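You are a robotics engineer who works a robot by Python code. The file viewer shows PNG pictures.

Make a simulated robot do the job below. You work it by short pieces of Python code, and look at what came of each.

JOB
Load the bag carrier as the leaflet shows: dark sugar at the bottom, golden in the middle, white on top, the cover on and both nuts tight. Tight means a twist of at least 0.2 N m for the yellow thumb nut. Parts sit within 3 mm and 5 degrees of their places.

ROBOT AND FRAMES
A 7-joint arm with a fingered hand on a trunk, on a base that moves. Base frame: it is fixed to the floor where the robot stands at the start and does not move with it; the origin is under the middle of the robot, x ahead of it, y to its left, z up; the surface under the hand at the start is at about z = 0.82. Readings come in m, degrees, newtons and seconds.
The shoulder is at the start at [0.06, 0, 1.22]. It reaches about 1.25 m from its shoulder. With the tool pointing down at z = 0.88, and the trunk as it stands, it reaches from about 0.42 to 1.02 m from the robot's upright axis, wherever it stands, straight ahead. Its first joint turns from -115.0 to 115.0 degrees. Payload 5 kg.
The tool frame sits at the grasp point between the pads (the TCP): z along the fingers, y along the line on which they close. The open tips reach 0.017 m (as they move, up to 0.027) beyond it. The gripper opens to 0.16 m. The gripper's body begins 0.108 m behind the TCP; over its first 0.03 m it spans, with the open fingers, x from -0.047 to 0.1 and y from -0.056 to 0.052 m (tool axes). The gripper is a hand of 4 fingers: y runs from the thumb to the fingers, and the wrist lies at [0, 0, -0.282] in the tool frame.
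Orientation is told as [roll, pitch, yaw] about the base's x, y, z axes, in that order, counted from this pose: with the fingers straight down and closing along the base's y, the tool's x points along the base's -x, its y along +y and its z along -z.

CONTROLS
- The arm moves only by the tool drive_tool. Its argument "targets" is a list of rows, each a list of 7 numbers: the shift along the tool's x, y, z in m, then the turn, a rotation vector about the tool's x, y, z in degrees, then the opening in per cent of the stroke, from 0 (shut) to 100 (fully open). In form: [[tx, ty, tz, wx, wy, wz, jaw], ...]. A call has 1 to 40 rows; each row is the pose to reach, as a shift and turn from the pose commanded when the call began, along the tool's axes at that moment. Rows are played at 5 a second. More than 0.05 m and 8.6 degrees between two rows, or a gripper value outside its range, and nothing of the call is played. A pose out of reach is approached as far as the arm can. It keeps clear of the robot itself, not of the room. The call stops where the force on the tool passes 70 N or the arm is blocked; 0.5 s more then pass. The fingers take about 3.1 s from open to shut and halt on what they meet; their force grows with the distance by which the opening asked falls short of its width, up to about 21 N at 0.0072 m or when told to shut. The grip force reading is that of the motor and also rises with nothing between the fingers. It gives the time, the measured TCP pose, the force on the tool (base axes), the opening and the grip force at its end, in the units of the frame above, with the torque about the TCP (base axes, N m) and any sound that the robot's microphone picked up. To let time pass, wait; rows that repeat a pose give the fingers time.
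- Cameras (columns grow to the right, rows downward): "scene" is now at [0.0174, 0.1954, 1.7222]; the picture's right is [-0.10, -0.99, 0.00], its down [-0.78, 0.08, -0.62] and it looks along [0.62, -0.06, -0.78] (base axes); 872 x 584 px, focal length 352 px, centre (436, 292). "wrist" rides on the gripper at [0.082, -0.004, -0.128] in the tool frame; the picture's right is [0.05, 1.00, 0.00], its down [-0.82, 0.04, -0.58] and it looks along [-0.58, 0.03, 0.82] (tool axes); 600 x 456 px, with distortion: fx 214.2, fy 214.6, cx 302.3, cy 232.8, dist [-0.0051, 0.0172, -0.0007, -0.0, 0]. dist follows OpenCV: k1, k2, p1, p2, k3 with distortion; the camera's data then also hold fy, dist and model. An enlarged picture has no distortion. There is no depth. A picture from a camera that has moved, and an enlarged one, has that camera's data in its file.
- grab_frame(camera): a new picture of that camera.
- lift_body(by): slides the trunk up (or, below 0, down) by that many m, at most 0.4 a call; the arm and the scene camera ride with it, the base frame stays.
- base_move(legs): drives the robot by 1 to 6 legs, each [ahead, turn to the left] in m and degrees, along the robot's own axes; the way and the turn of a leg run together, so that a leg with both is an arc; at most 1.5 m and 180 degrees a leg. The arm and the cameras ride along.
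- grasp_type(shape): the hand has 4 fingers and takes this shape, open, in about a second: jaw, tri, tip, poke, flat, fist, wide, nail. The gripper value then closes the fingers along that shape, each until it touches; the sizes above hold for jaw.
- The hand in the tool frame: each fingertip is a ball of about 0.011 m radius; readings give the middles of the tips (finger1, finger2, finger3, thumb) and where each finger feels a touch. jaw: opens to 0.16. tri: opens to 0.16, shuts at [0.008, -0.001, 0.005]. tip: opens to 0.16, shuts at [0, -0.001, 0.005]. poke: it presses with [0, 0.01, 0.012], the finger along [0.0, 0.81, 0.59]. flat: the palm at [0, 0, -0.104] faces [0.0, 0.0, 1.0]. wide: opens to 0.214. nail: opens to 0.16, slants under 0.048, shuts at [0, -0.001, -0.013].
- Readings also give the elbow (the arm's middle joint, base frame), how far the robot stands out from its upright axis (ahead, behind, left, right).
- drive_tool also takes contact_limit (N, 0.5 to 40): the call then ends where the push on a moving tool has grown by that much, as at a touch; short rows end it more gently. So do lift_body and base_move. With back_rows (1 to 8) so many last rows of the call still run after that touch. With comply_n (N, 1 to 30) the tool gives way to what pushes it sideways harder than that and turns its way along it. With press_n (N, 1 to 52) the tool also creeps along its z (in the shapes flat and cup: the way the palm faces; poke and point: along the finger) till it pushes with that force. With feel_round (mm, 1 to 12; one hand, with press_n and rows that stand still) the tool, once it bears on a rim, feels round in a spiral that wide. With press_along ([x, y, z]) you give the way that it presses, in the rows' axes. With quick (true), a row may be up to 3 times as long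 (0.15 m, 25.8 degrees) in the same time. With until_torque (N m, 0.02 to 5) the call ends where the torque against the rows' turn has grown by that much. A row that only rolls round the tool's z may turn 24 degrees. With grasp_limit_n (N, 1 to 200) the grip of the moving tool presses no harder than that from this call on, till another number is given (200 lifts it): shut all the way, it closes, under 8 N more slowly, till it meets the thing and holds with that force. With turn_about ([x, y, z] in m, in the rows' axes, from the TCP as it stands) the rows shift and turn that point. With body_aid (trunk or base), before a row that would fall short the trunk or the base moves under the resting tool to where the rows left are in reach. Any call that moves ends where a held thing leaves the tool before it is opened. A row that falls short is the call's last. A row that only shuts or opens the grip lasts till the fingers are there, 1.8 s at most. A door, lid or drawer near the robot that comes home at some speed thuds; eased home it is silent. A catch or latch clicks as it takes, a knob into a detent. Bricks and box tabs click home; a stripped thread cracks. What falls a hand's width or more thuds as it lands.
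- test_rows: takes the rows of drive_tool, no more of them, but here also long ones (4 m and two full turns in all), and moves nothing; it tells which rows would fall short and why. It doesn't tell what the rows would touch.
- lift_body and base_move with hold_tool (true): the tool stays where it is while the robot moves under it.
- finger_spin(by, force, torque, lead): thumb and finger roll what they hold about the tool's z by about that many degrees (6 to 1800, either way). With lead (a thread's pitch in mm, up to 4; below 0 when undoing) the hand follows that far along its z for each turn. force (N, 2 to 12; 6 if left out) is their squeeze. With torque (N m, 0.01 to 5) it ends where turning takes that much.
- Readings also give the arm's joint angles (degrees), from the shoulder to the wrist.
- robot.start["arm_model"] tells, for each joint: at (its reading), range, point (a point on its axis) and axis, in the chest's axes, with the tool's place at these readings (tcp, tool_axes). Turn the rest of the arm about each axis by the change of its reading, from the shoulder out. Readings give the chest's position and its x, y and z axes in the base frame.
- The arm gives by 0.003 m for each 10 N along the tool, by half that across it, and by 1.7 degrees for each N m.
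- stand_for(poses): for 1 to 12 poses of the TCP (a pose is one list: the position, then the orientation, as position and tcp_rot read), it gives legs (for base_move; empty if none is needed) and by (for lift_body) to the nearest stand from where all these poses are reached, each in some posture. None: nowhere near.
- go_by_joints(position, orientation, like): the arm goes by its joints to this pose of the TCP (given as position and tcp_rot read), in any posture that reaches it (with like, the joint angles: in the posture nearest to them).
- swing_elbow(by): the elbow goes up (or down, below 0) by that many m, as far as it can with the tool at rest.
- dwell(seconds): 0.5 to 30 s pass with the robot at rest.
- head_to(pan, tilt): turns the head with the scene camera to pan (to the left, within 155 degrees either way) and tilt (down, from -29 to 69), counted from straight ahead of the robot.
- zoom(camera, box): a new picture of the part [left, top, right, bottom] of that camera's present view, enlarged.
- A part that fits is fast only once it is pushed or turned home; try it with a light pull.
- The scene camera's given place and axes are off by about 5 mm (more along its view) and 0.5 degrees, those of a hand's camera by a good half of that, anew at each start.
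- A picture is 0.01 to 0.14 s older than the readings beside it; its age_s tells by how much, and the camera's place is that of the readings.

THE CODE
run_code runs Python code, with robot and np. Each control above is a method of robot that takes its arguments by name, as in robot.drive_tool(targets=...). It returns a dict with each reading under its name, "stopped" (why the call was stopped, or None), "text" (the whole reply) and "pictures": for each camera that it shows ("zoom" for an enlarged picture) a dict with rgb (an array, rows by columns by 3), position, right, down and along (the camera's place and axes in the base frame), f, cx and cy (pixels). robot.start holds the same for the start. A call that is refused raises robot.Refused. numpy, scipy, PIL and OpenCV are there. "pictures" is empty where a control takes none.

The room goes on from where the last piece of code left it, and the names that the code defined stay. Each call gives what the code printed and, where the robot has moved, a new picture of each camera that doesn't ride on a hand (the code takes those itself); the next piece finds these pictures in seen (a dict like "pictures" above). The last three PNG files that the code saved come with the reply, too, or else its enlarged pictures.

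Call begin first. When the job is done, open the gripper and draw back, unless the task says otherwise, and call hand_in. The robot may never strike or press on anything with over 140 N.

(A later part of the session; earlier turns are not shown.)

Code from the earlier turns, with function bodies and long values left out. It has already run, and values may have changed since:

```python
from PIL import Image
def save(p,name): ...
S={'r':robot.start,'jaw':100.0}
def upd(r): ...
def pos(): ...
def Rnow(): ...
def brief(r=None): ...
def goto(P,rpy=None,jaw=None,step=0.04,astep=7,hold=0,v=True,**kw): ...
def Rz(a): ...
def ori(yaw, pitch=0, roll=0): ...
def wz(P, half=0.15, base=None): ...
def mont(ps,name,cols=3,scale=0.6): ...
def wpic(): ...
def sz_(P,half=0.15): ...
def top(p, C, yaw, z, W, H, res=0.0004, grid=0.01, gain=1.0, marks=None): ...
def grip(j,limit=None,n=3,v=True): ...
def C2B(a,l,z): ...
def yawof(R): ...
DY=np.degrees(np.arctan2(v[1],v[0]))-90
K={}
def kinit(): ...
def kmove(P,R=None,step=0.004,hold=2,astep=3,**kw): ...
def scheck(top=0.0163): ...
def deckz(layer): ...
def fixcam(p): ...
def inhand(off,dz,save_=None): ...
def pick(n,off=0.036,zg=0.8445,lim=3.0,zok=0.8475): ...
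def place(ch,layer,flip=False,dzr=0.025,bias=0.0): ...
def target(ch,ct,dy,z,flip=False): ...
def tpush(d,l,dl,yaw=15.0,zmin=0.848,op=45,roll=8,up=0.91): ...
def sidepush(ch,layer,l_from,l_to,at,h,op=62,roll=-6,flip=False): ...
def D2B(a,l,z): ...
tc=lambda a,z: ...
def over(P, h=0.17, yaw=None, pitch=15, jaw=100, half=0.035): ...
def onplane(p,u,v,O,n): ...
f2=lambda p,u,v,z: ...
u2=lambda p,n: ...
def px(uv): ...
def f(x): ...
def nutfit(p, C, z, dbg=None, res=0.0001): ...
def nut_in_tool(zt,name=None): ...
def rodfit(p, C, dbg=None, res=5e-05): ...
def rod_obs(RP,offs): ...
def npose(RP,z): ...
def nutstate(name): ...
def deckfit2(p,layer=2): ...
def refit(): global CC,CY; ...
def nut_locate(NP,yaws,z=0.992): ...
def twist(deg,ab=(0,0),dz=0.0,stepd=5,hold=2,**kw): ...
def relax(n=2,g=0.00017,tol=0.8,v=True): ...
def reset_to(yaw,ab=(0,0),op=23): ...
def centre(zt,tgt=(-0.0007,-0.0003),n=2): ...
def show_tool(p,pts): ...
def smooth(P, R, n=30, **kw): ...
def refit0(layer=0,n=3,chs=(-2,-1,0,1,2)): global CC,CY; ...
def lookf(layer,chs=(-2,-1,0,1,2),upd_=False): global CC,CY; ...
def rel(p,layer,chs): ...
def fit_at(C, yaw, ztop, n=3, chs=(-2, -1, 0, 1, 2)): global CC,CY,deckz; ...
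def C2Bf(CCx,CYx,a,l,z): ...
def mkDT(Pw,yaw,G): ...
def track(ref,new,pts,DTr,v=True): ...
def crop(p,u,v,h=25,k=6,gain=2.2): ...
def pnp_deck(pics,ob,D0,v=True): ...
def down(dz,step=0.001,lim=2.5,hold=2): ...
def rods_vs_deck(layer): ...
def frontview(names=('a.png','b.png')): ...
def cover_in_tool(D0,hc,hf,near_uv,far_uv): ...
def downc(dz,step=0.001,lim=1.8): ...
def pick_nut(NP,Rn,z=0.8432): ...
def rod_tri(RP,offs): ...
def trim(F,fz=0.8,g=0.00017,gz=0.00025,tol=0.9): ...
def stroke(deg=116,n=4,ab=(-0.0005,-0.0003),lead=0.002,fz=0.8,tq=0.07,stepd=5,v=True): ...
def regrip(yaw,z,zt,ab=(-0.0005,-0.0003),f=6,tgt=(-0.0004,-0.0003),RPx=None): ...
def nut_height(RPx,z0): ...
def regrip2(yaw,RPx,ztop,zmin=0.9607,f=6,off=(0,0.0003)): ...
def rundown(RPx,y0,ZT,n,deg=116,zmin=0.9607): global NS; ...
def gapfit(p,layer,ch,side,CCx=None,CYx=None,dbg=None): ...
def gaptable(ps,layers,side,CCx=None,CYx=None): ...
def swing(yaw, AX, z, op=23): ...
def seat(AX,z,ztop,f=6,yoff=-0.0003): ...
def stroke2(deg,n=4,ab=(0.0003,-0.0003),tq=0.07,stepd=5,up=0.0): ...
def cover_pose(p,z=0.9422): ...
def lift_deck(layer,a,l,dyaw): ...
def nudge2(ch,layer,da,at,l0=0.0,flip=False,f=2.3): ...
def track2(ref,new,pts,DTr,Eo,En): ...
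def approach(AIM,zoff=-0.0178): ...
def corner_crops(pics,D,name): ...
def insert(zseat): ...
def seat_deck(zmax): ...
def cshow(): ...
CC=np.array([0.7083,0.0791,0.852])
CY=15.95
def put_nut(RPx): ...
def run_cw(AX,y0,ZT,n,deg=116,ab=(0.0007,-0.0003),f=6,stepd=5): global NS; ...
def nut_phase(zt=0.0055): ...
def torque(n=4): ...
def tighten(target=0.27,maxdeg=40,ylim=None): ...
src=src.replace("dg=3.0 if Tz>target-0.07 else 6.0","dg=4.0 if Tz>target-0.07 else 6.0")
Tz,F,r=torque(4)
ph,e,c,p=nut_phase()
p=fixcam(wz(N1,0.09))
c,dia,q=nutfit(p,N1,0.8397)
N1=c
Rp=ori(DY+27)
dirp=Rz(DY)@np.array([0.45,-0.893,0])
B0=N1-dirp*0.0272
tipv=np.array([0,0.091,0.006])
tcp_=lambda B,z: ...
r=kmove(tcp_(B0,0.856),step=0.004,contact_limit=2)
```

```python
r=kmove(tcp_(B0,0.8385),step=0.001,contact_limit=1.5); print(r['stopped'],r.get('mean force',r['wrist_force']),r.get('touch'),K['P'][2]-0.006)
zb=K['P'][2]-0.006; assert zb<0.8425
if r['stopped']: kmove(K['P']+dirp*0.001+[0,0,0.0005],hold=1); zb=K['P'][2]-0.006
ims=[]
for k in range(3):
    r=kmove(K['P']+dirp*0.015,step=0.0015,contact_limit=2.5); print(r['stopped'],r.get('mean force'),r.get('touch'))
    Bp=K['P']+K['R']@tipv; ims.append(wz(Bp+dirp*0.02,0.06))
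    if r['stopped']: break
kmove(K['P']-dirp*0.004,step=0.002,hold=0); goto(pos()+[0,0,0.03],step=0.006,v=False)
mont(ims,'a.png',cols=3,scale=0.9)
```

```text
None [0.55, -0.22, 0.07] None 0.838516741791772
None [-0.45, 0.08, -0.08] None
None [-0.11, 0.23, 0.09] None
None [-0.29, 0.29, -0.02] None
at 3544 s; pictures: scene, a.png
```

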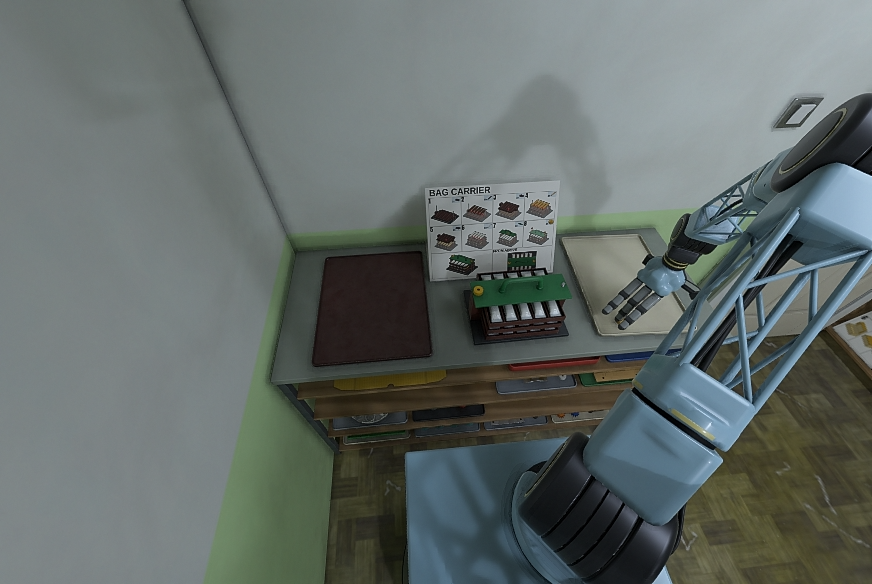

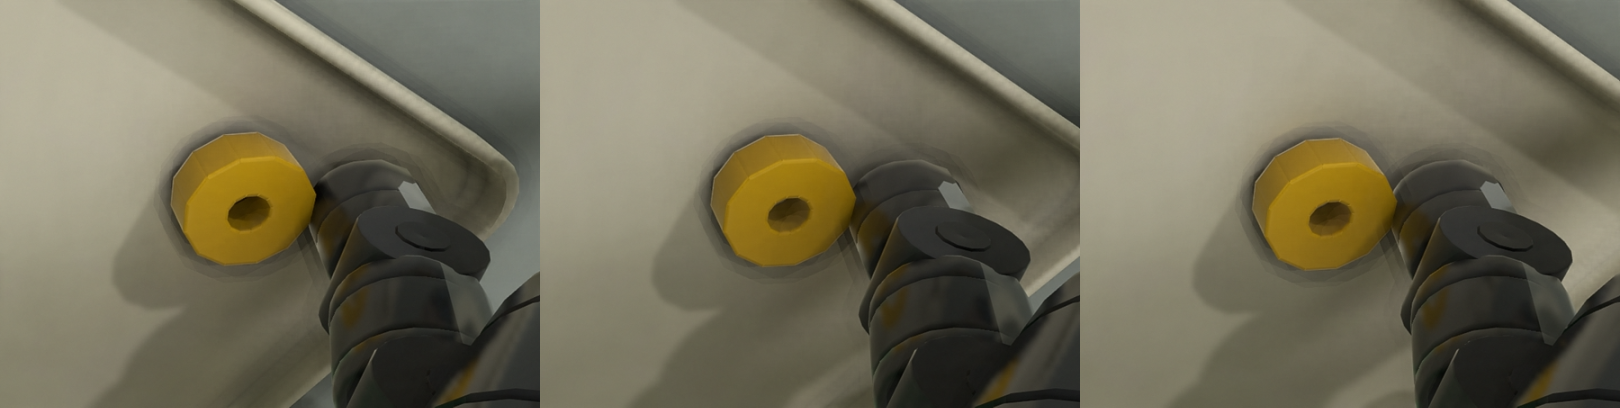

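```python
N1b=N1+dirp*0.042
goto([*pos()[:2],1.03],step=0.025,v=False)
goto([*N1b[:2],1.06],ori(DY-60),jaw=23,astep=8,v=False); Rn1=ori(DY-150); goto([*N1b[:2],1.03],Rn1,astep=8,v=False,hold=1)
while S['r']['grip_width']>0.04: goto(pos(),hold=2,v=False)
goto([*N1b[:2],0.88],Rn1,step=0.02,hold=1,v=False); kinit(); kmove([*N1b[:2],0.870],Rn1)
p=fixcam(wz(N1b,0.04)); c,dia,q=nutfit(p,N1b,0.8397); print((c-N1b)*1000,dia,q); assert q>0.75
save(wpic(),'b.png')
NT=pick_nut(c.copy(),Rn1,z=0.8434); print(S['r']['grip_width'])
```

```text
[ 1.6381 -0.1447  0.    ] 0.00840550557959867 0.9412033557891846
nut in tool [ 1.1063 -0.0519 10.2173] bore 8.49 q 0.94
t 3559.3 pos [0.7285, -0.2414, 0.8441] rot [0.0, 0.0, -137.5] F [0.1, -1.0, 0.8] T [0.03, 0.03, 0.02] w 0.0375 ff 0.1 stop None
    {'mean force': [-0.32, 0.21, 0.14], "joints allow a turn about the tool's z of": [200.0, -240.0]}
[ 0.7281 -0.2414  0.8435]
t 3561.2 pos [0.7285, -0.2414, 0.8441] rot [0.0, 0.0, -137.5] F [-0.3, 0.3, -0.2] T [0.02, 0.05, -0.01] w 0.0236 ff 5.9 stop None
    {'mean force': [-0.03, 0.01, -0.09], 'touch': [None, [0.0005, 0.0116, 0.0056], None, [0.0011, -0.0142, 0.004]], "joints allow a turn about the tool's z of": [200.0, -240.0]}
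    tips [[0.0304, 0.1069, -0.0011], [0.0004, 0.0195, 0.0063], [-0.03, 0.1052, -0.0011], [-0.0004, -0.0251, 0.0041]]
nut in tool [-0.3489 -0.9389  3.9709] bore 8.50 q 0.93
t 3562.7 pos [0.7285, -0.2411, 0.8546] rot [0.0, 0.1, -137.6] F [0.3, -0.8, -0.9] T [0.01, -0.04, -0.01] w 0.0236 ff 6.6 stop None
    {'touch': [None, [0.0001, 0.0115, 0.0057], None, [0.0005, -0.0147, 0.0038]], "joints allow a turn about the tool's z of": [200.0, -240.0]}
nut in tool [-0.3618 -0.9473  3.9709] bore 8.52 q 0.93
0.0236
at 3563 s; pictures: scene, b.png, a.png
```

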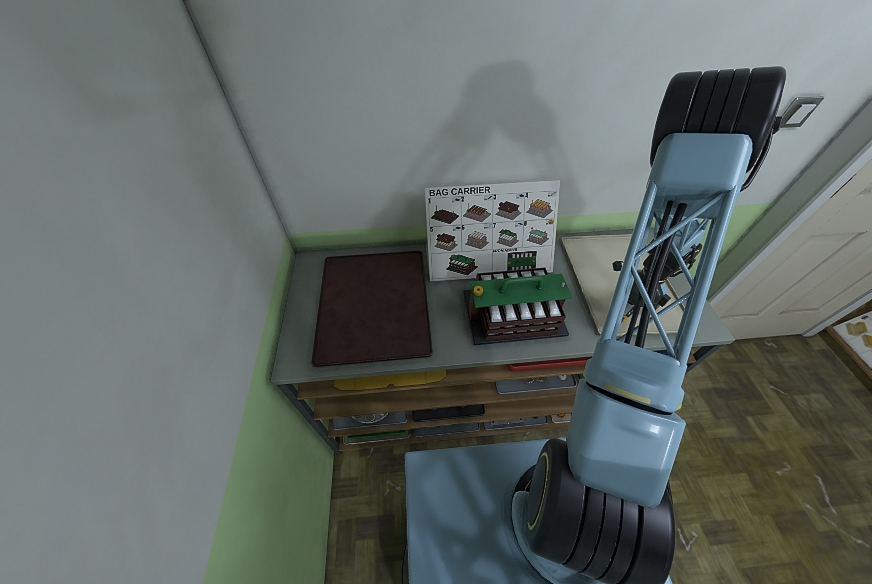

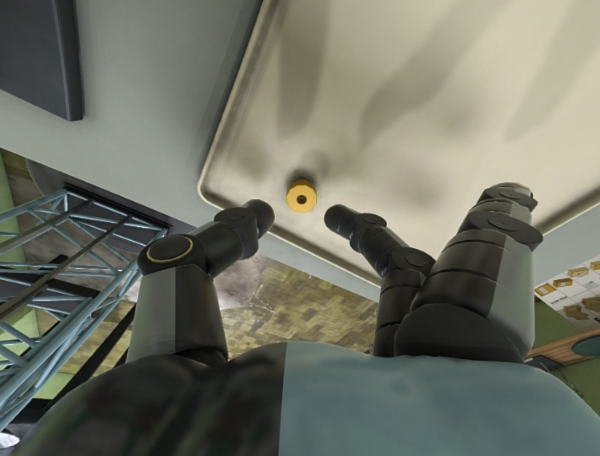

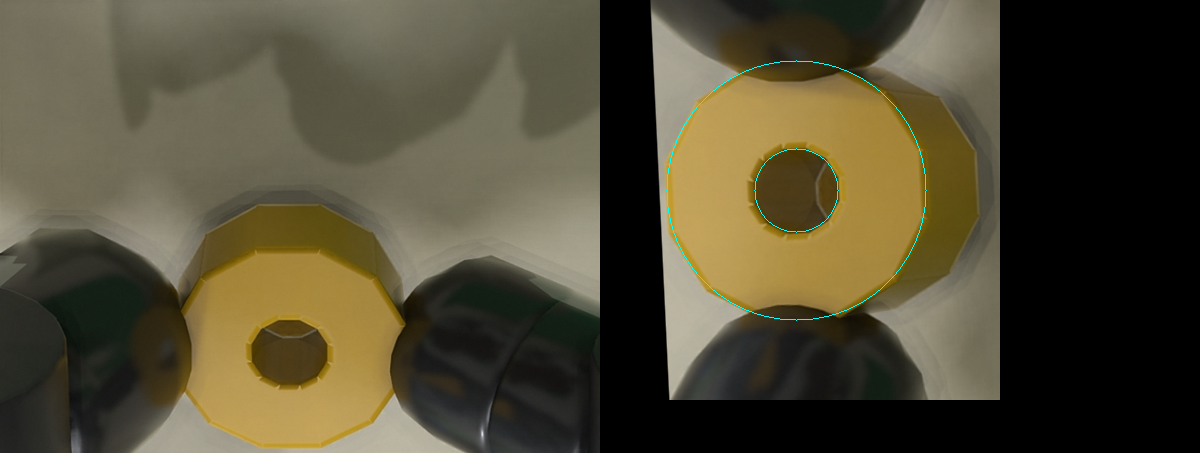

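```python
goto([*pos()[:2],1.05],step=0.025,v=False)
Rr=ori(CY-42); RP=C2B(0,-0.1232,0.9523)
goto(np.r_[RP[:2],1.05]+Rr[:,0]*-0.06,Rr,step=0.025,astep=7,v=False)
goto(np.r_[RP[:2],1.0]+Rr[:,0]*-0.06,Rr,step=0.015,hold=2,v=False,contact_limit=3); kinit()
X,dbg=rod_tri(RP,[(-0.06,0.985),(-0.04,0.98),(-0.022,0.978),(-0.012,0.99),(-0.008,1.0)])
mont(dbg,'b.png',cols=5,scale=0.8); NT=nut_in_tool(0.004); save(wpic(),'a.png')
```

```text
rod [   0.563 -125.233  952.3  ]
rod [  -0.3435 -124.7659  952.3   ]
rod [  -0.4122 -124.2782  952.3   ]
rod [  -0.1169 -124.8827  952.3   ]
rod [   0.3845 -125.1299  952.3   ]
tri [   0.485  -125.2694  950.3596] [0.0003, 0.0005, 0.0006, 0.0002, 0.0006]
nut in tool [-0.0177 -0.9296  4.    ] bore 8.42 q 0.77
at 3579 s; pictures: scene, b.png, a.png
```

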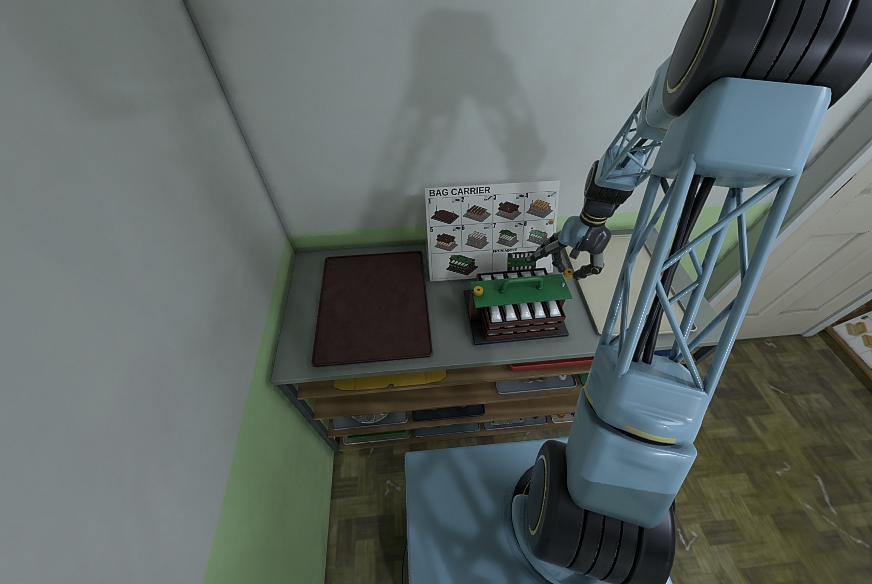

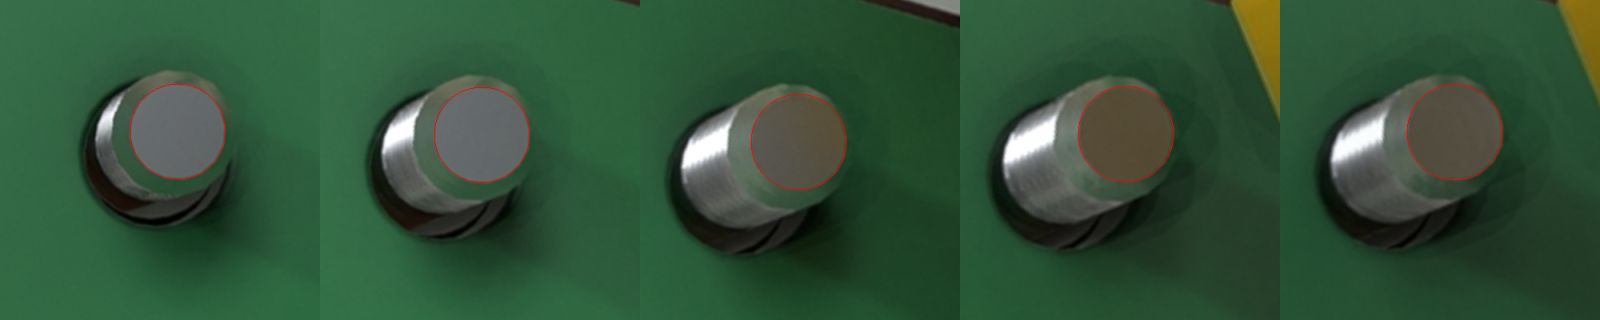

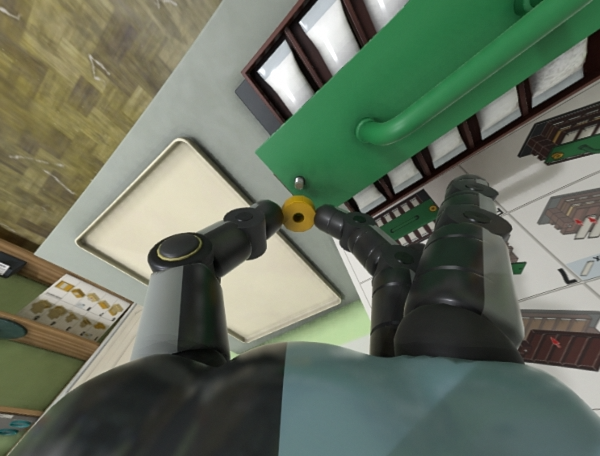

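```python
RPR=C2B(0.0001,-0.1249,0.9523); RPc=RPR
ok=put_nut(RPR); print(ok); c=nutstate('a.png')
if ok:
    r,st=stroke(116,ab=(NT[0]+0.0007,-0.0006),lead=0.001,fz=1.3); c=nutstate('b.png')
```

```text
stop [0.9, 0.3, 0.5] [   0.9633 -124.9713  968.6783]
  F [ 0.25  0.5  -0.5 ]
[-0.33, 0.5, 0.1] 0.9681
[-0.58, 0.28, -0.64] 0.9673
[-0.89, 0.67, -0.72] 0.9672
[-1.41, 0.37, -0.84] 0.9671
[-0.85, 0.1, 1.52] 0.9661
True
nut in tool [-0.1974 -0.7445  4.    ] bore 8.50 q 0.80 TCP [   0.9633 -124.9713  968.6783]
 yaw -70.5 P [   0.2 -125.9  965.7] F [-0.96, 0.0, 0.55] Tz -0.04 w 0.0233 tips x 0.0004 -0.0006  
 yaw -100.0 P [  -0.2 -126.1  965.2] F [0.08, -0.79, 2.66] Tz 0.05 w 0.0233 tips x 0.0002 -0.0006  
 yaw -128.7 P [  -1.  -125.9  966.1] F [0.97, -1.35, 0.46] Tz 0.0 w 0.0233 tips x -0.0002 -0.0006  
 yaw -157.8 P [  -1.5 -125.9  965.8] F [-0.03, -0.13, 0.7] Tz 0.02 w 0.0233 tips x -0.0002 -0.0006  
nut in tool [-0.6579 -0.5852  4.    ] bore 8.57 q 0.95 TCP [   0.9633 -124.9713  968.6783]
at 3597 s; pictures: scene, a.png, b.png
```

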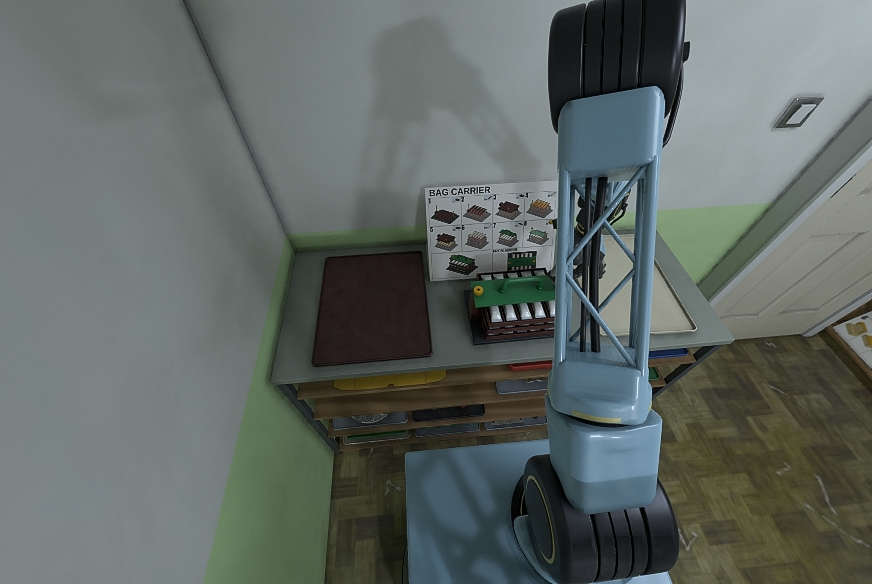

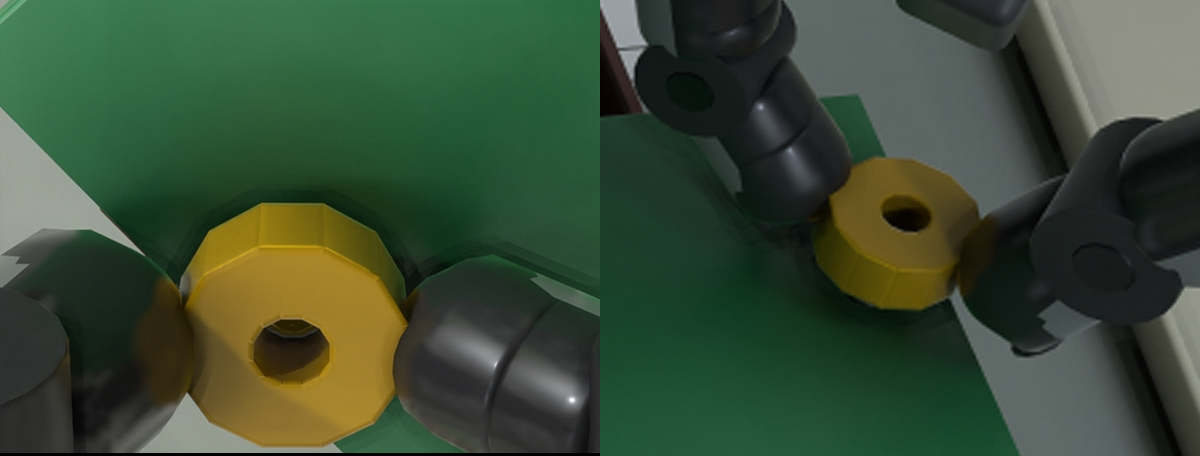

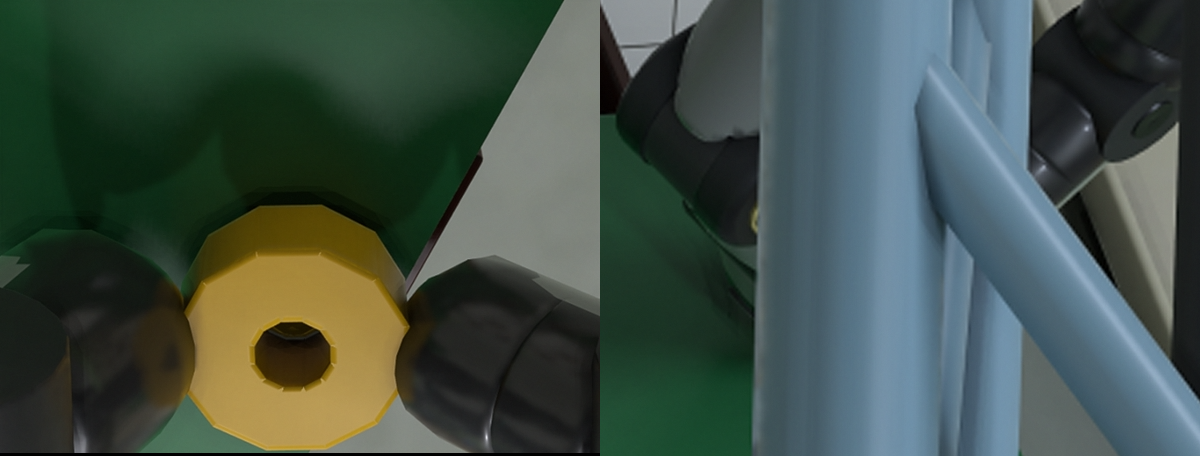

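```python
RPR=C2B(-0.0002,-0.1251,0.9523)
swing(CY-92,RPR,0.9655)
kmove([*RPR[:2],0.970],step=0.003,contact_limit=2); kmove([*RPR[:2],0.966],step=0.002,contact_limit=2); print(nut_height(RPR,0.963))
for k in range(1,16):
    r=kmove(K['P']+[0,0,-0.0005],step=0.0005,hold=3)
    if r.get('touch') or r['mean force'][2]>0.9: break
print('touch at',K['P'][2],r['position'],r.get('touch'),r['mean force'],yawof(Rnow())-CY); ZTR=K['P'][2]
kmove(K['P']+[0,0,0.005],step=0.002)
```

```text
(np.float64(0.9616581062139791), array([-0.0006, -0.0002]), np.float64(0.008429261292891259), 0.9377654790878296)
touch at 0.9601665866745018 [0.7407, -0.0416, 0.9599] [None, [-0.0042, 0.0282, 0.0184], None, None] [-0.17, 0.25, 2.74] -92.05000000000001
at 3620 s; pictures: scene, 4651_zoom.png
```

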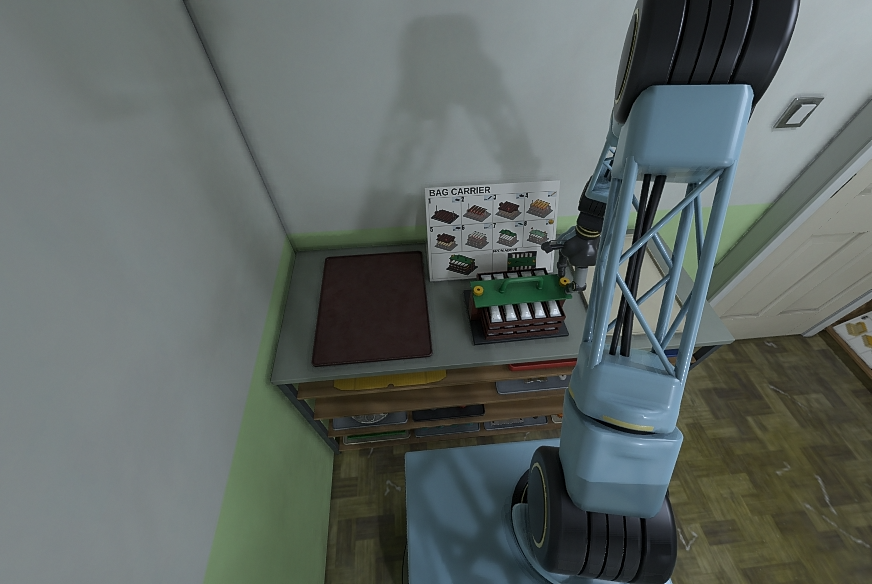

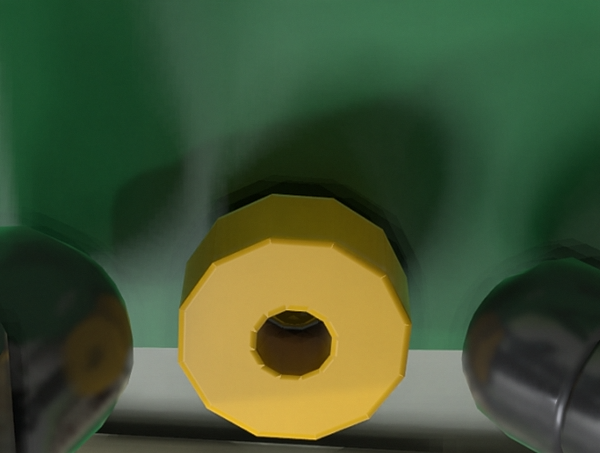

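```python
ZMIN=0.9632; NS=1
ZT,st=run_cw(RPR,-42,0.9625,6,ab=(0.0006,-0.0004)); print(ZT,NS,st); c=nutstate('a.png')
```

```text
nut in tool [-0.502   0.1006  0.8037] bore 8.48 q 0.92
  TCP [  -0.4 -124.8  963.3] top 962.7 w 0.024 [None, [-0.0013, 0.0133, 0.0059], None, [0.002, -0.0141, 0.0042]] [0.06, 0.45, -0.09]
   -71 z962.0 F[-1.2, 1.6, -0.0] T0.05 | -100 z963.3 F[2.6, 1.3, 0.2] T0.04 | -129 z963.5 F[-0.7, -0.2, 0.0] T0.01 | -158 z963.6 F[-0.2, -0.2, 0.0] T-0.01
nut in tool [0.7977 0.7713 1.2984] bore 8.43 q 0.93
  TCP [   0.3 -124.3  963.5] top 961.6 w 0.0209 [None, [0.0001, 0.0133, 0.0069], None, [0.001, -0.0144, 0.0035]] [0.26, 0.39, 0.17]
   -71 z964.1 F[0.1, 0.1, 0.2] T0.03 | -100 z962.8 F[0.1, -0.2, 0.6] T0.01 | -129 z962.9 F[0.5, -2.2, 0.2] T-0.01 | -158 z965.1 F[-0.7, -0.1, 0.2] T0.01
nut in tool [0.7516 0.5374 1.8289] bore 8.44 q 0.93
  TCP [   0.4 -124.3  963.4] top 960.4 w 0.0221 [None, [0.0007, 0.0135, 0.0069], None, [0.0004, -0.0139, 0.0042]] [0.29, 0.24, 0.09]
   -71 z963.8 F[1.3, -0.3, 0.1] T0.02 | -100 z964.5 F[0.6, -1.1, -0.3] T0.03 | -129 z964.0 F[-0.7, -0.4, 0.1] T-0.01 | -158 z963.6 F[-1.3, -1.2, 0.3] T0.03
nut in tool [-0.786   0.8822  1.8223] bore 8.51 q 0.92
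  TCP [   0.1 -124.4  962.7] top 961.6 w 0.0216 [None, [0.0004, 0.0126, 0.0067], None, [-0.0001, -0.0129, 0.0031]] [0.06, 0.49, 0.12]
   -71 z961.8 F[-1.2, -0.4, 0.1] T0.01 | -100 z961.8 F[-0.3, -1.3, 0.1] T0.05 | -129 z963.9 F[-1.1, -0.6, -0.1] T0.04 | -158 z963.8 F[-0.8, 0.1, 0.0] T0.00
nut in tool [0.676  0.6991 2.4109] bore 8.45 q 0.93
  TCP [   0.2 -124.2  963.3] top 959.7 w 0.0215 [None, [-0.0011, 0.0127, 0.007], None, [0.0004, -0.0129, 0.0044]] [-0.29, -0.76, 0.08]
   -71 z962.9 F[-0.8, -0.2, 0.3] T0.05 | -100 z962.7 F[-0.5, -0.2, 0.5] T0.05 | -129 z962.9 F[-0.7, 0.2, 0.3] T0.02 | -158 z963.3 F[-0.8, 0.2, 0.2] T0.04
nut in tool [0.901  0.1928 2.8851] bore 8.44 q 0.93
  TCP [   0.5 -124.3  963.4] top 958.9 w 0.0198 [None, [0.0, 0.0131, 0.0064], None, [0.0026, -0.0138, 0.0048]] [0.31, -0.34, -0.08]
   -71 z963.7 F[-0.4, -2.4, 0.3] T0.02 | -100 z963.7 F[-0.6, -2.9, 0.3] T-0.01 | -129 z962.9 F[-0.5, -0.6, 0.5] T0.02 | -158 z962.7 F[-2.3, 0.3, 0.9] T0.02
0.9597233278815834 7 False
nut in tool [-0.6002 -0.3794  4.    ] bore 8.60 q 0.95 TCP [   0.5244 -124.2934  963.3878]
at 3733 s; pictures: scene, a.png
```

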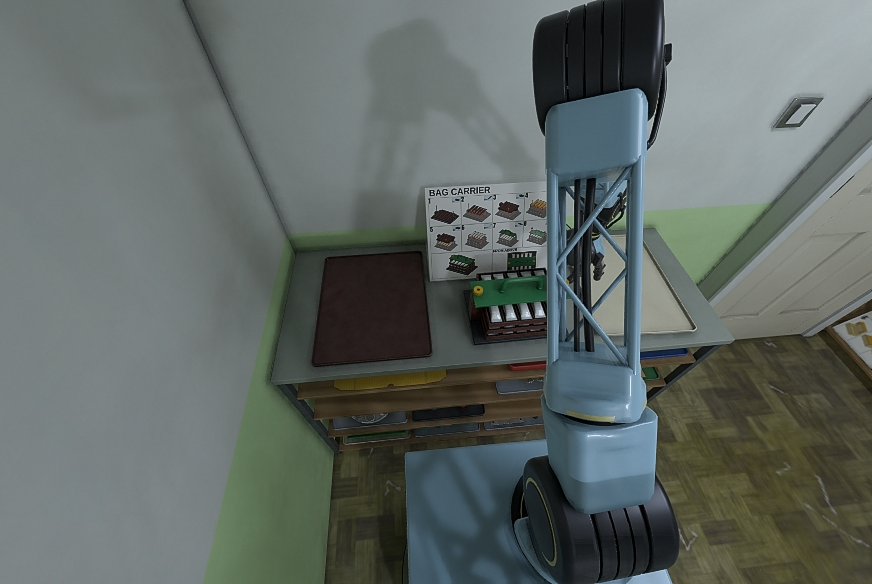

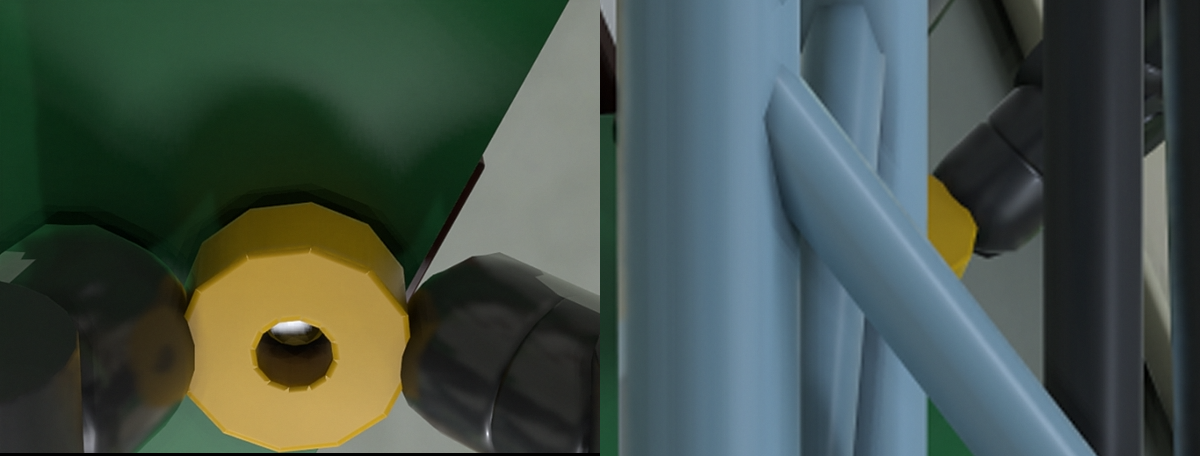

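```python
import inspect
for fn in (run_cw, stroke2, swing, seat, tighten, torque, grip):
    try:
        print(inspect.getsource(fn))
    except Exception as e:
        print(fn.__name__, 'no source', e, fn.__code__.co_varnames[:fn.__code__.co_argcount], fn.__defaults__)
print(NS, ZT, RPR, CC, CY, ZMIN)
print(pos(), yawof(Rnow()) if callable(yawof) else None)
```

```text
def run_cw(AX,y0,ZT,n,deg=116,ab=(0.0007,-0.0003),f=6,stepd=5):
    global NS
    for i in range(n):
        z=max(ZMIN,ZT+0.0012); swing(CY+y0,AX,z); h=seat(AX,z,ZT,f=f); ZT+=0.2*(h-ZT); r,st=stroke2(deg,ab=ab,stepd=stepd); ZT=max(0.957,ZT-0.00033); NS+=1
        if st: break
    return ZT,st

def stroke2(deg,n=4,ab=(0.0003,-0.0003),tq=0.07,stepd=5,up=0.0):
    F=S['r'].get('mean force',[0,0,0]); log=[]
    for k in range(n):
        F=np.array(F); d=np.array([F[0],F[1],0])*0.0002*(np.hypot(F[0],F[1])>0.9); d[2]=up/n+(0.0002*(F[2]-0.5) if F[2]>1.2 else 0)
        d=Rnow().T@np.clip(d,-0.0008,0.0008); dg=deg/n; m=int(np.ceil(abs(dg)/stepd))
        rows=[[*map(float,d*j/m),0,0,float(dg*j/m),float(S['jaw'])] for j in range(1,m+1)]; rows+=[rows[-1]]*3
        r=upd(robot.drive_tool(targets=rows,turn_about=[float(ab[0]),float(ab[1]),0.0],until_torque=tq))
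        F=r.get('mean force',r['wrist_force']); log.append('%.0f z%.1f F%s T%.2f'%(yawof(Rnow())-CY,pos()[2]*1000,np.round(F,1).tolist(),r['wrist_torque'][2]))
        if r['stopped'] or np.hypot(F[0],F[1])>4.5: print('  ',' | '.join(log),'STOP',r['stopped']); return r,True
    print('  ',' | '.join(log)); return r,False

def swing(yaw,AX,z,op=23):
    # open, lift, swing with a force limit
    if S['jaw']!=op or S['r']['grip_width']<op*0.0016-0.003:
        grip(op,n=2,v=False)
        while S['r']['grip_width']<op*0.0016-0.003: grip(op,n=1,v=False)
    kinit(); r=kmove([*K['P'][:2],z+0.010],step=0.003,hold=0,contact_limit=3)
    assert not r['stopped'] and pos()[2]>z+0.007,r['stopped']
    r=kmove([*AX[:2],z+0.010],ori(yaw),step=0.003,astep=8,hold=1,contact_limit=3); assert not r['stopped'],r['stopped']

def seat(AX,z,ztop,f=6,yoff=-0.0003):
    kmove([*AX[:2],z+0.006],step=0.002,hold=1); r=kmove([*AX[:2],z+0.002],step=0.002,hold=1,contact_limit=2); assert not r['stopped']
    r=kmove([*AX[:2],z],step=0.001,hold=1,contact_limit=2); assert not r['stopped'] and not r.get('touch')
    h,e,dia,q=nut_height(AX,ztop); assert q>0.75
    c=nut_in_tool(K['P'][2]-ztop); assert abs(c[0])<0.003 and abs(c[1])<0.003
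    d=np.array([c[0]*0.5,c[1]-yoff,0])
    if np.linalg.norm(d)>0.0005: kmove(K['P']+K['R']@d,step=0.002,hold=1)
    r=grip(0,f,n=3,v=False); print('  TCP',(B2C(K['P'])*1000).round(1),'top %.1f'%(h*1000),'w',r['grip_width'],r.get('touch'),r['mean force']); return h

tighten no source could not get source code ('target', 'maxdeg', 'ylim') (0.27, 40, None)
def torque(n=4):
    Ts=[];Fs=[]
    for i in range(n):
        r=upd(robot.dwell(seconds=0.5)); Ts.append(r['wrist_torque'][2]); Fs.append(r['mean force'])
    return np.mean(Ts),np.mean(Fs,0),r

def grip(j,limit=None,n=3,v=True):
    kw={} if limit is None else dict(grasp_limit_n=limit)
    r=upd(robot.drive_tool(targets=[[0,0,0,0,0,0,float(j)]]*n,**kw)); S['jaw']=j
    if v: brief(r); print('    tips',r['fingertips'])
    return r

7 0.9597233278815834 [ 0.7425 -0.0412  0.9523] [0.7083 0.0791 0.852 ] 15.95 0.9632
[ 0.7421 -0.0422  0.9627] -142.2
at 3733 s; pictures: none, as the robot has not moved
```

```python
ZT,st=run_cw(RPR,-42,ZT,5,ab=(0.0006,-0.0004))
print(NS,ZT,st)
```

```text
nut in tool [-0.078  -0.0793  3.4969] bore 8.44 q 0.93
  TCP [  -0.2 -124.7  963.2] top 959.4 w 0.024 [None, [0.0014, 0.0131, 0.0058], None, [0.0005, -0.0139, 0.0041]] [-0.03, -0.35, -0.01]
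   -71 z963.0 F[-0.9, -1.2, 0.0] T0.05 | -100 z963.5 F[-2.1, -0.6, -0.3] T0.01 | -129 z962.5 F[-0.8, -0.4, -0.3] T0.01 | -158 z962.7 F[-0.9, 0.6, -0.1] T0.05
nut in tool [0.7686 0.3794 3.8311] bore 8.48 q 0.94
  TCP [   0.6 -124.4  963.1] top 959.1 w 0.0228 [None, [0.0017, 0.0128, 0.0056], None, [-0.0019, -0.0141, 0.0035]] [-0.27, -0.85, -0.03]
   -71 z962.6 F[1.1, -2.3, 0.0] T0.04 | -100 z962.3 F[-0.5, -2.5, 0.0] T0.04 | -129 z963.3 F[-1.2, 0.1, -0.3] T0.05 | -158 z963.6 F[-1.4, 2.6, 0.5] T0.01
nut in tool [-0.055   0.5196  4.1164] bore 8.46 q 0.94
  TCP [  -0.1 -125.1  963. ] top 959.1 w 0.0226 [None, [-0.0017, 0.0128, 0.0069], None, [0.0008, -0.0132, 0.0041]] [0.1, -0.93, 0.26]
   -71 z963.0 F[-1.2, -0.3, 0.0] T0.01 | -100 z961.4 F[-0.8, 0.4, 0.3] T-0.04 | -129 z961.7 F[-1.2, 3.2, 0.4] T0.04 | -158 z962.4 F[-0.5, 0.6, 0.1] T0.01
nut in tool [0.1892 0.4147 4.5503] bore 8.44 q 0.94
  TCP [   0.4 -124.3  963.1] top 958.3 w 0.0198 [None, [-0.0007, 0.0128, 0.0065], None, [0.0016, -0.0139, 0.0044]] [-0.26, -0.74, 0.17]
   -71 z962.7 F[-0.3, -1.9, 0.5] T0.05 | -100 z962.6 F[-0.8, 0.4, -0.1] T0.02 | -129 z962.9 F[-1.0, 1.2, 0.1] T0.01 | -158 z962.8 F[-0.6, 0.6, 0.2] T0.02
nut in tool [-0.9842  0.3013  4.2329] bore 8.50 q 0.94
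  TCP [   0.3 -125.2  962.1] top 960.1 w 0.0234 [None, [-0.0002, 0.0128, 0.0065], None, [0.0022, -0.0144, 0.0044]] [-0.52, 0.07, -0.06]
   -71 z962.8 F[0.1, -0.3, 0.2] T0.00 | -100 z962.8 F[-1.2, -0.6, 0.2] T0.01 | -129 z961.7 F[-1.1, 0.5, 0.0] T0.04 | -158 z960.8 F[-0.6, 0.8, 0.3] T0.01
12 0.9582951232190922 False
at 3831 s; pictures: scene, 4884_zoom.png, 4904_zoom.png, 4905_zoom.png
```

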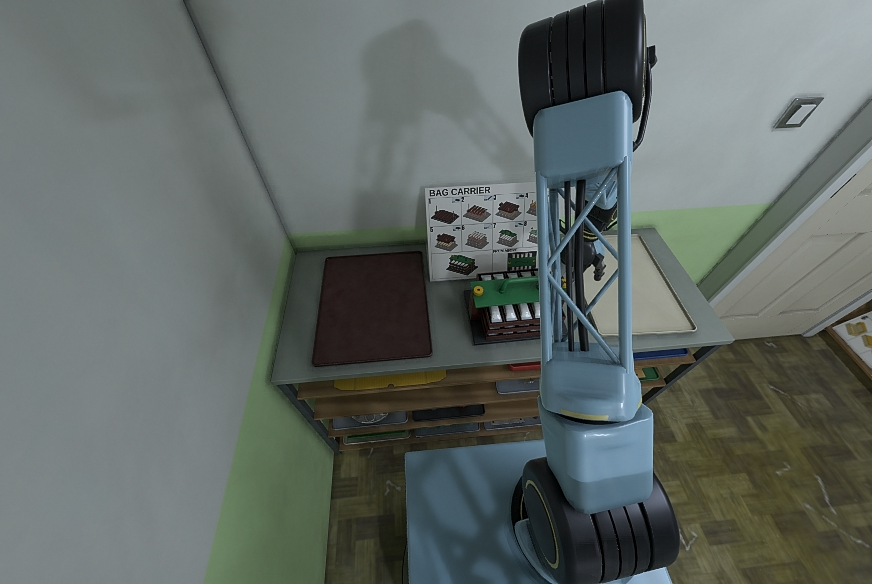

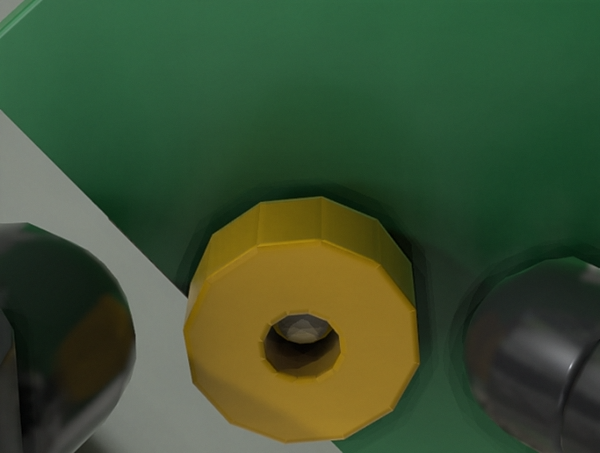

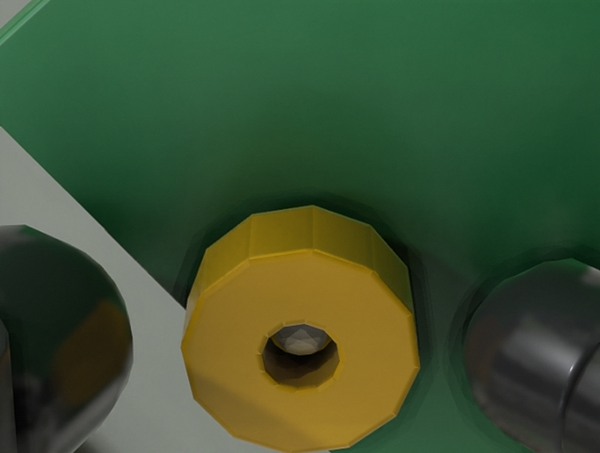

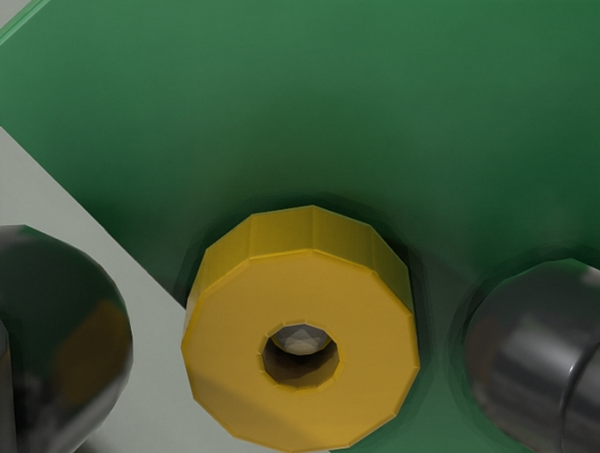

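```python
ZT,st=run_cw(RPR,-42,0.9578,2,ab=(0.0006,-0.0004),f=10,stepd=4)
print(NS,ZT,st)
print(torque(6)[:2], pos(), yawof(Rnow())-CY)
```

```text
nut in tool [0.3115 0.2724 5.059 ] bore 8.46 q 0.94
  TCP [   0.  -124.4  962.7] top 957.0 w 0.0215 [None, [0.0001, 0.0133, 0.0053], None, [0.0003, -0.0132, 0.0052]] [-0.4, -0.88, 0.31]
   -71 z962.6 F[-0.6, -0.9, -0.0] T0.05 | -100 z962.6 F[-1.0, -0.0, 0.0] T0.06 | -129 z962.2 F[-0.4, 0.6, 0.1] T0.01 | -158 z961.7 F[-0.5, -0.1, 0.1] T0.06
nut in tool [-0.0742  0.0365  5.7389] bore 8.46 q 0.94
  TCP [   0.  -125.1  963.1] top 957.8 w 0.0209 [None, [-0.0018, 0.0136, 0.0064], None, [0.0005, -0.0136, 0.0053]] [-0.23, -0.58, 0.08]
   -64 z963.2 F[-0.6, -0.8, -0.7] T0.09 STOP stopped in row 7: the torque grew by the amount asked; the commanded pose is now the measured one
14 0.9570813348699894 True
(np.float64(0.09833333333333334), array([-0.0217, -0.63  ,  0.0783])) [ 0.7424 -0.0424  0.9632] -63.95
at 3868 s; pictures: scene, 4927_zoom.png, 4947_zoom.png, 4948_zoom.png
```

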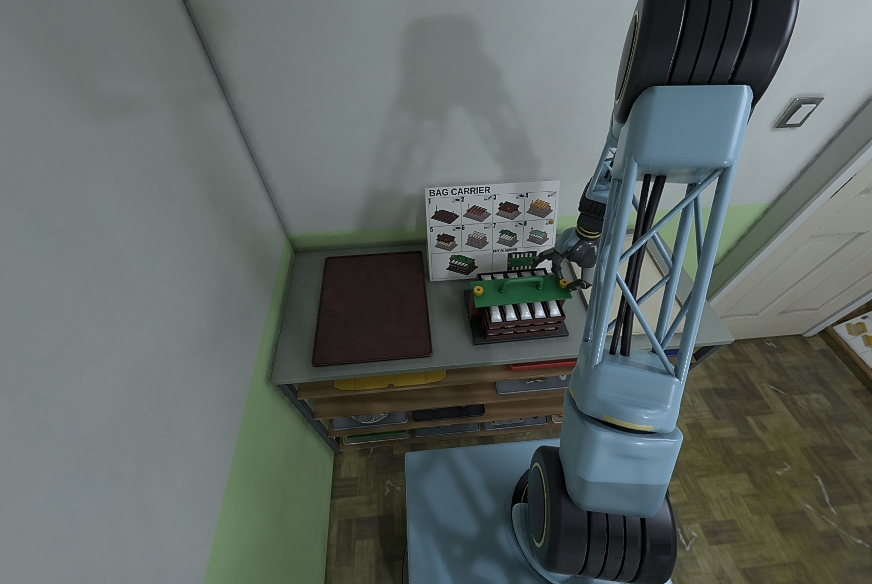

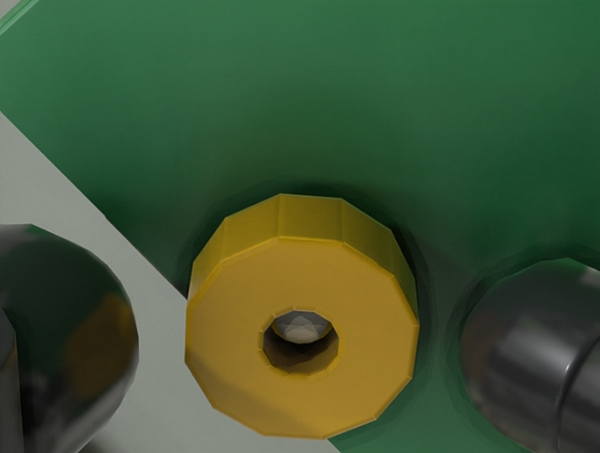

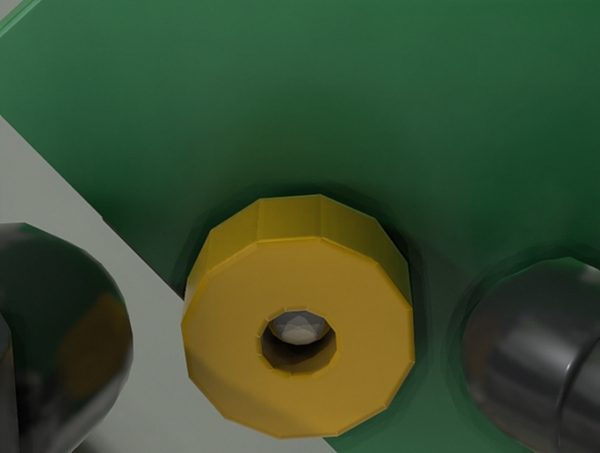

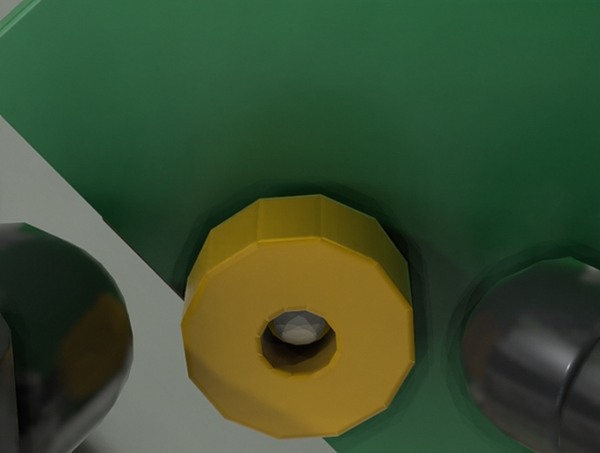

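```python
print(nut_phase())
r=grip(0,15,n=3,v=False); print(r['grip_width'],r['mean force'],r.get('touch'))
r=grip(0,21,n=3,v=False); print(r['grip_width'],r['mean force'],r.get('touch'))
print(torque(4)[:2])
Tz,p=tighten(0.30,maxdeg=44,ylim=-152)
print(Tz,pos(),yawof(Rnow())-CY)
```

```text
(np.float64(1.75), np.float64(0.01729579230892189), array([0.0008, 0.0004, 0.0055]), {'position': array([ 0.0826, -0.0023, -0.1331]), 'right': array([ 0.0487,  0.9988, -0.0017]), 'down': array([-0.8167,  0.0388, -0.5758]), 'along': array([-0.5751,  0.0294,  0.8176]), 'f': 1279.5, 'cx': 313.6, 'cy': 403.9, 'age_s': 0.028, 'rgb': array([[[168, 176, 169],
        [168, 176, 169],
        [169, 176, 168],
        ...,
        [ 42, 100,  61],
        [ 45, 103,  64],
        [ 45, 103,  65]],

       [[169, 176, 169],
        [171, 177, 170],
        [171, 177, 170],
        ...,
        [ 43, 101,  62],
        [ 45, 102,  63],
        [ 46, 103,  65]],

       [[173, 178, 170],
        [173, 178, 171],
        [172, 179, 170],
        ...,
        [ 42,  99,  60],
        [ 44, 101,  62],
        [ 43,  99,  61]],

       ...,

       [[ 27,  29,  27],
        [ 27,  28,  26],
        [ 28,  29,  27],
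        ...,
        [ 65,  67,  67],
        [ 65,  67,  66],
        [ 78,  79,  76]],

       [[ 27,  28,  26],
        [ 26,  27,  26],
        [ 27,  27,  26],
        ...,
        [ 65,  67,  68],
        [ 67,  68,  68],
        [ 76,  76,  74]],

       [[ 27,  27,  26],
        [ 28,  28,  27],
        [ 26,  26,  26],
        ...,
        [ 65,  66,  68],
        [ 68,  68,  68],
        [ 75,  74,  73]]], shape=(453, 600, 3), dtype=uint8), 'tcp': array([ 0.7424, -0.0424,  0.9632]), 'R': array([[-0.6691,  0.7431,  0.0038],
       [ 0.7431,  0.6691,  0.001 ],
       [-0.0017,  0.0035, -1.    ]])})
0.0207 [-0.42, -0.93, -0.08] [None, [0.0015, 0.0144, 0.0066], None, [0.0021, -0.0119, 0.0051]]
0.0205 [0.41, -2.23, -0.34] [None, [0.0021, 0.014, 0.0052], None, [0.0028, -0.0135, 0.0046]]
(np.float64(0.095), array([ 0.3925, -2.025 , -0.13  ]))
yaw -64.0 Tz 0.075 F [ 0.8 -2.2 -0.1] ff 21.0 w 0.0205 phase 1.5 (0.02) nut [1.1 0.5] touch [None, [0.0017, 0.0145, 0.0064], None, [0.0022, -0.0132, 0.0049]] []
yaw -69.9 Tz 0.153 F [ 0.  -3.8  0.1] ff 21.0 w 0.0205 phase 27.0 (0.02) nut [1.6 0.5] touch [None, [0.0017, 0.013, 0.0057], None, [0.0016, -0.0121, 0.0054]] []
yaw -75.9 Tz 0.143 F [ 0.4 -3.1  0.5] ff 20.9 w 0.0206 phase 25.5 (0.02) nut [1.7 0.6] touch [None, [0.0009, 0.0126, 0.006], None, [0.0022, -0.0127, 0.0048]] []
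yaw -82.4 Tz 0.143 F [ 0.1 -2.9  0.4] ff 20.8 w 0.0205 phase 23.0 (0.02) nut [2.1 0.6] touch [None, [0.0009, 0.0138, 0.0057], None, [0.0019, -0.0135, 0.0056]] []
yaw -88.2 Tz 0.188 F [-2.  -3.6  2.3] ff 21.3 w 0.0203 phase 20.8 (0.02) nut [2.1 0.5] touch [None, [0.0007, 0.0137, 0.006], None, [0.0003, -0.0135, 0.005]] []
yaw -94.1 Tz 0.172 F [-0.7 -1.   0.2] ff 20.9 w 0.0203 phase 19.8 (0.02) nut [2.7 0.5] touch [None, [0.0009, 0.013, 0.0055], None, [0.0015, -0.0124, 0.0049]] []
yaw -100.4 Tz 0.203 F [-0.8 -0.   0.3] ff 21.2 w 0.0203 phase 17.2 (0.02) nut [3.1 0.4] touch [None, [0.0, 0.0133, 0.0066], None, [0.0008, -0.0133, 0.0042]] []
yaw -105.9 Tz 0.215 F [-1.2 -0.3  0.2] ff 21.3 w 0.0203 phase 16.5 (0.02) nut [3.  0.4] touch [None, [0.0003, 0.0126, 0.0061], None, [0.0014, -0.0132, 0.0047]] []
0.215 [ 0.7424 -0.0452  0.9636] -111.85000000000001
at 3895 s; pictures: scene, 4999_zoom.png, 5005_zoom.png, 5011_zoom.png
```

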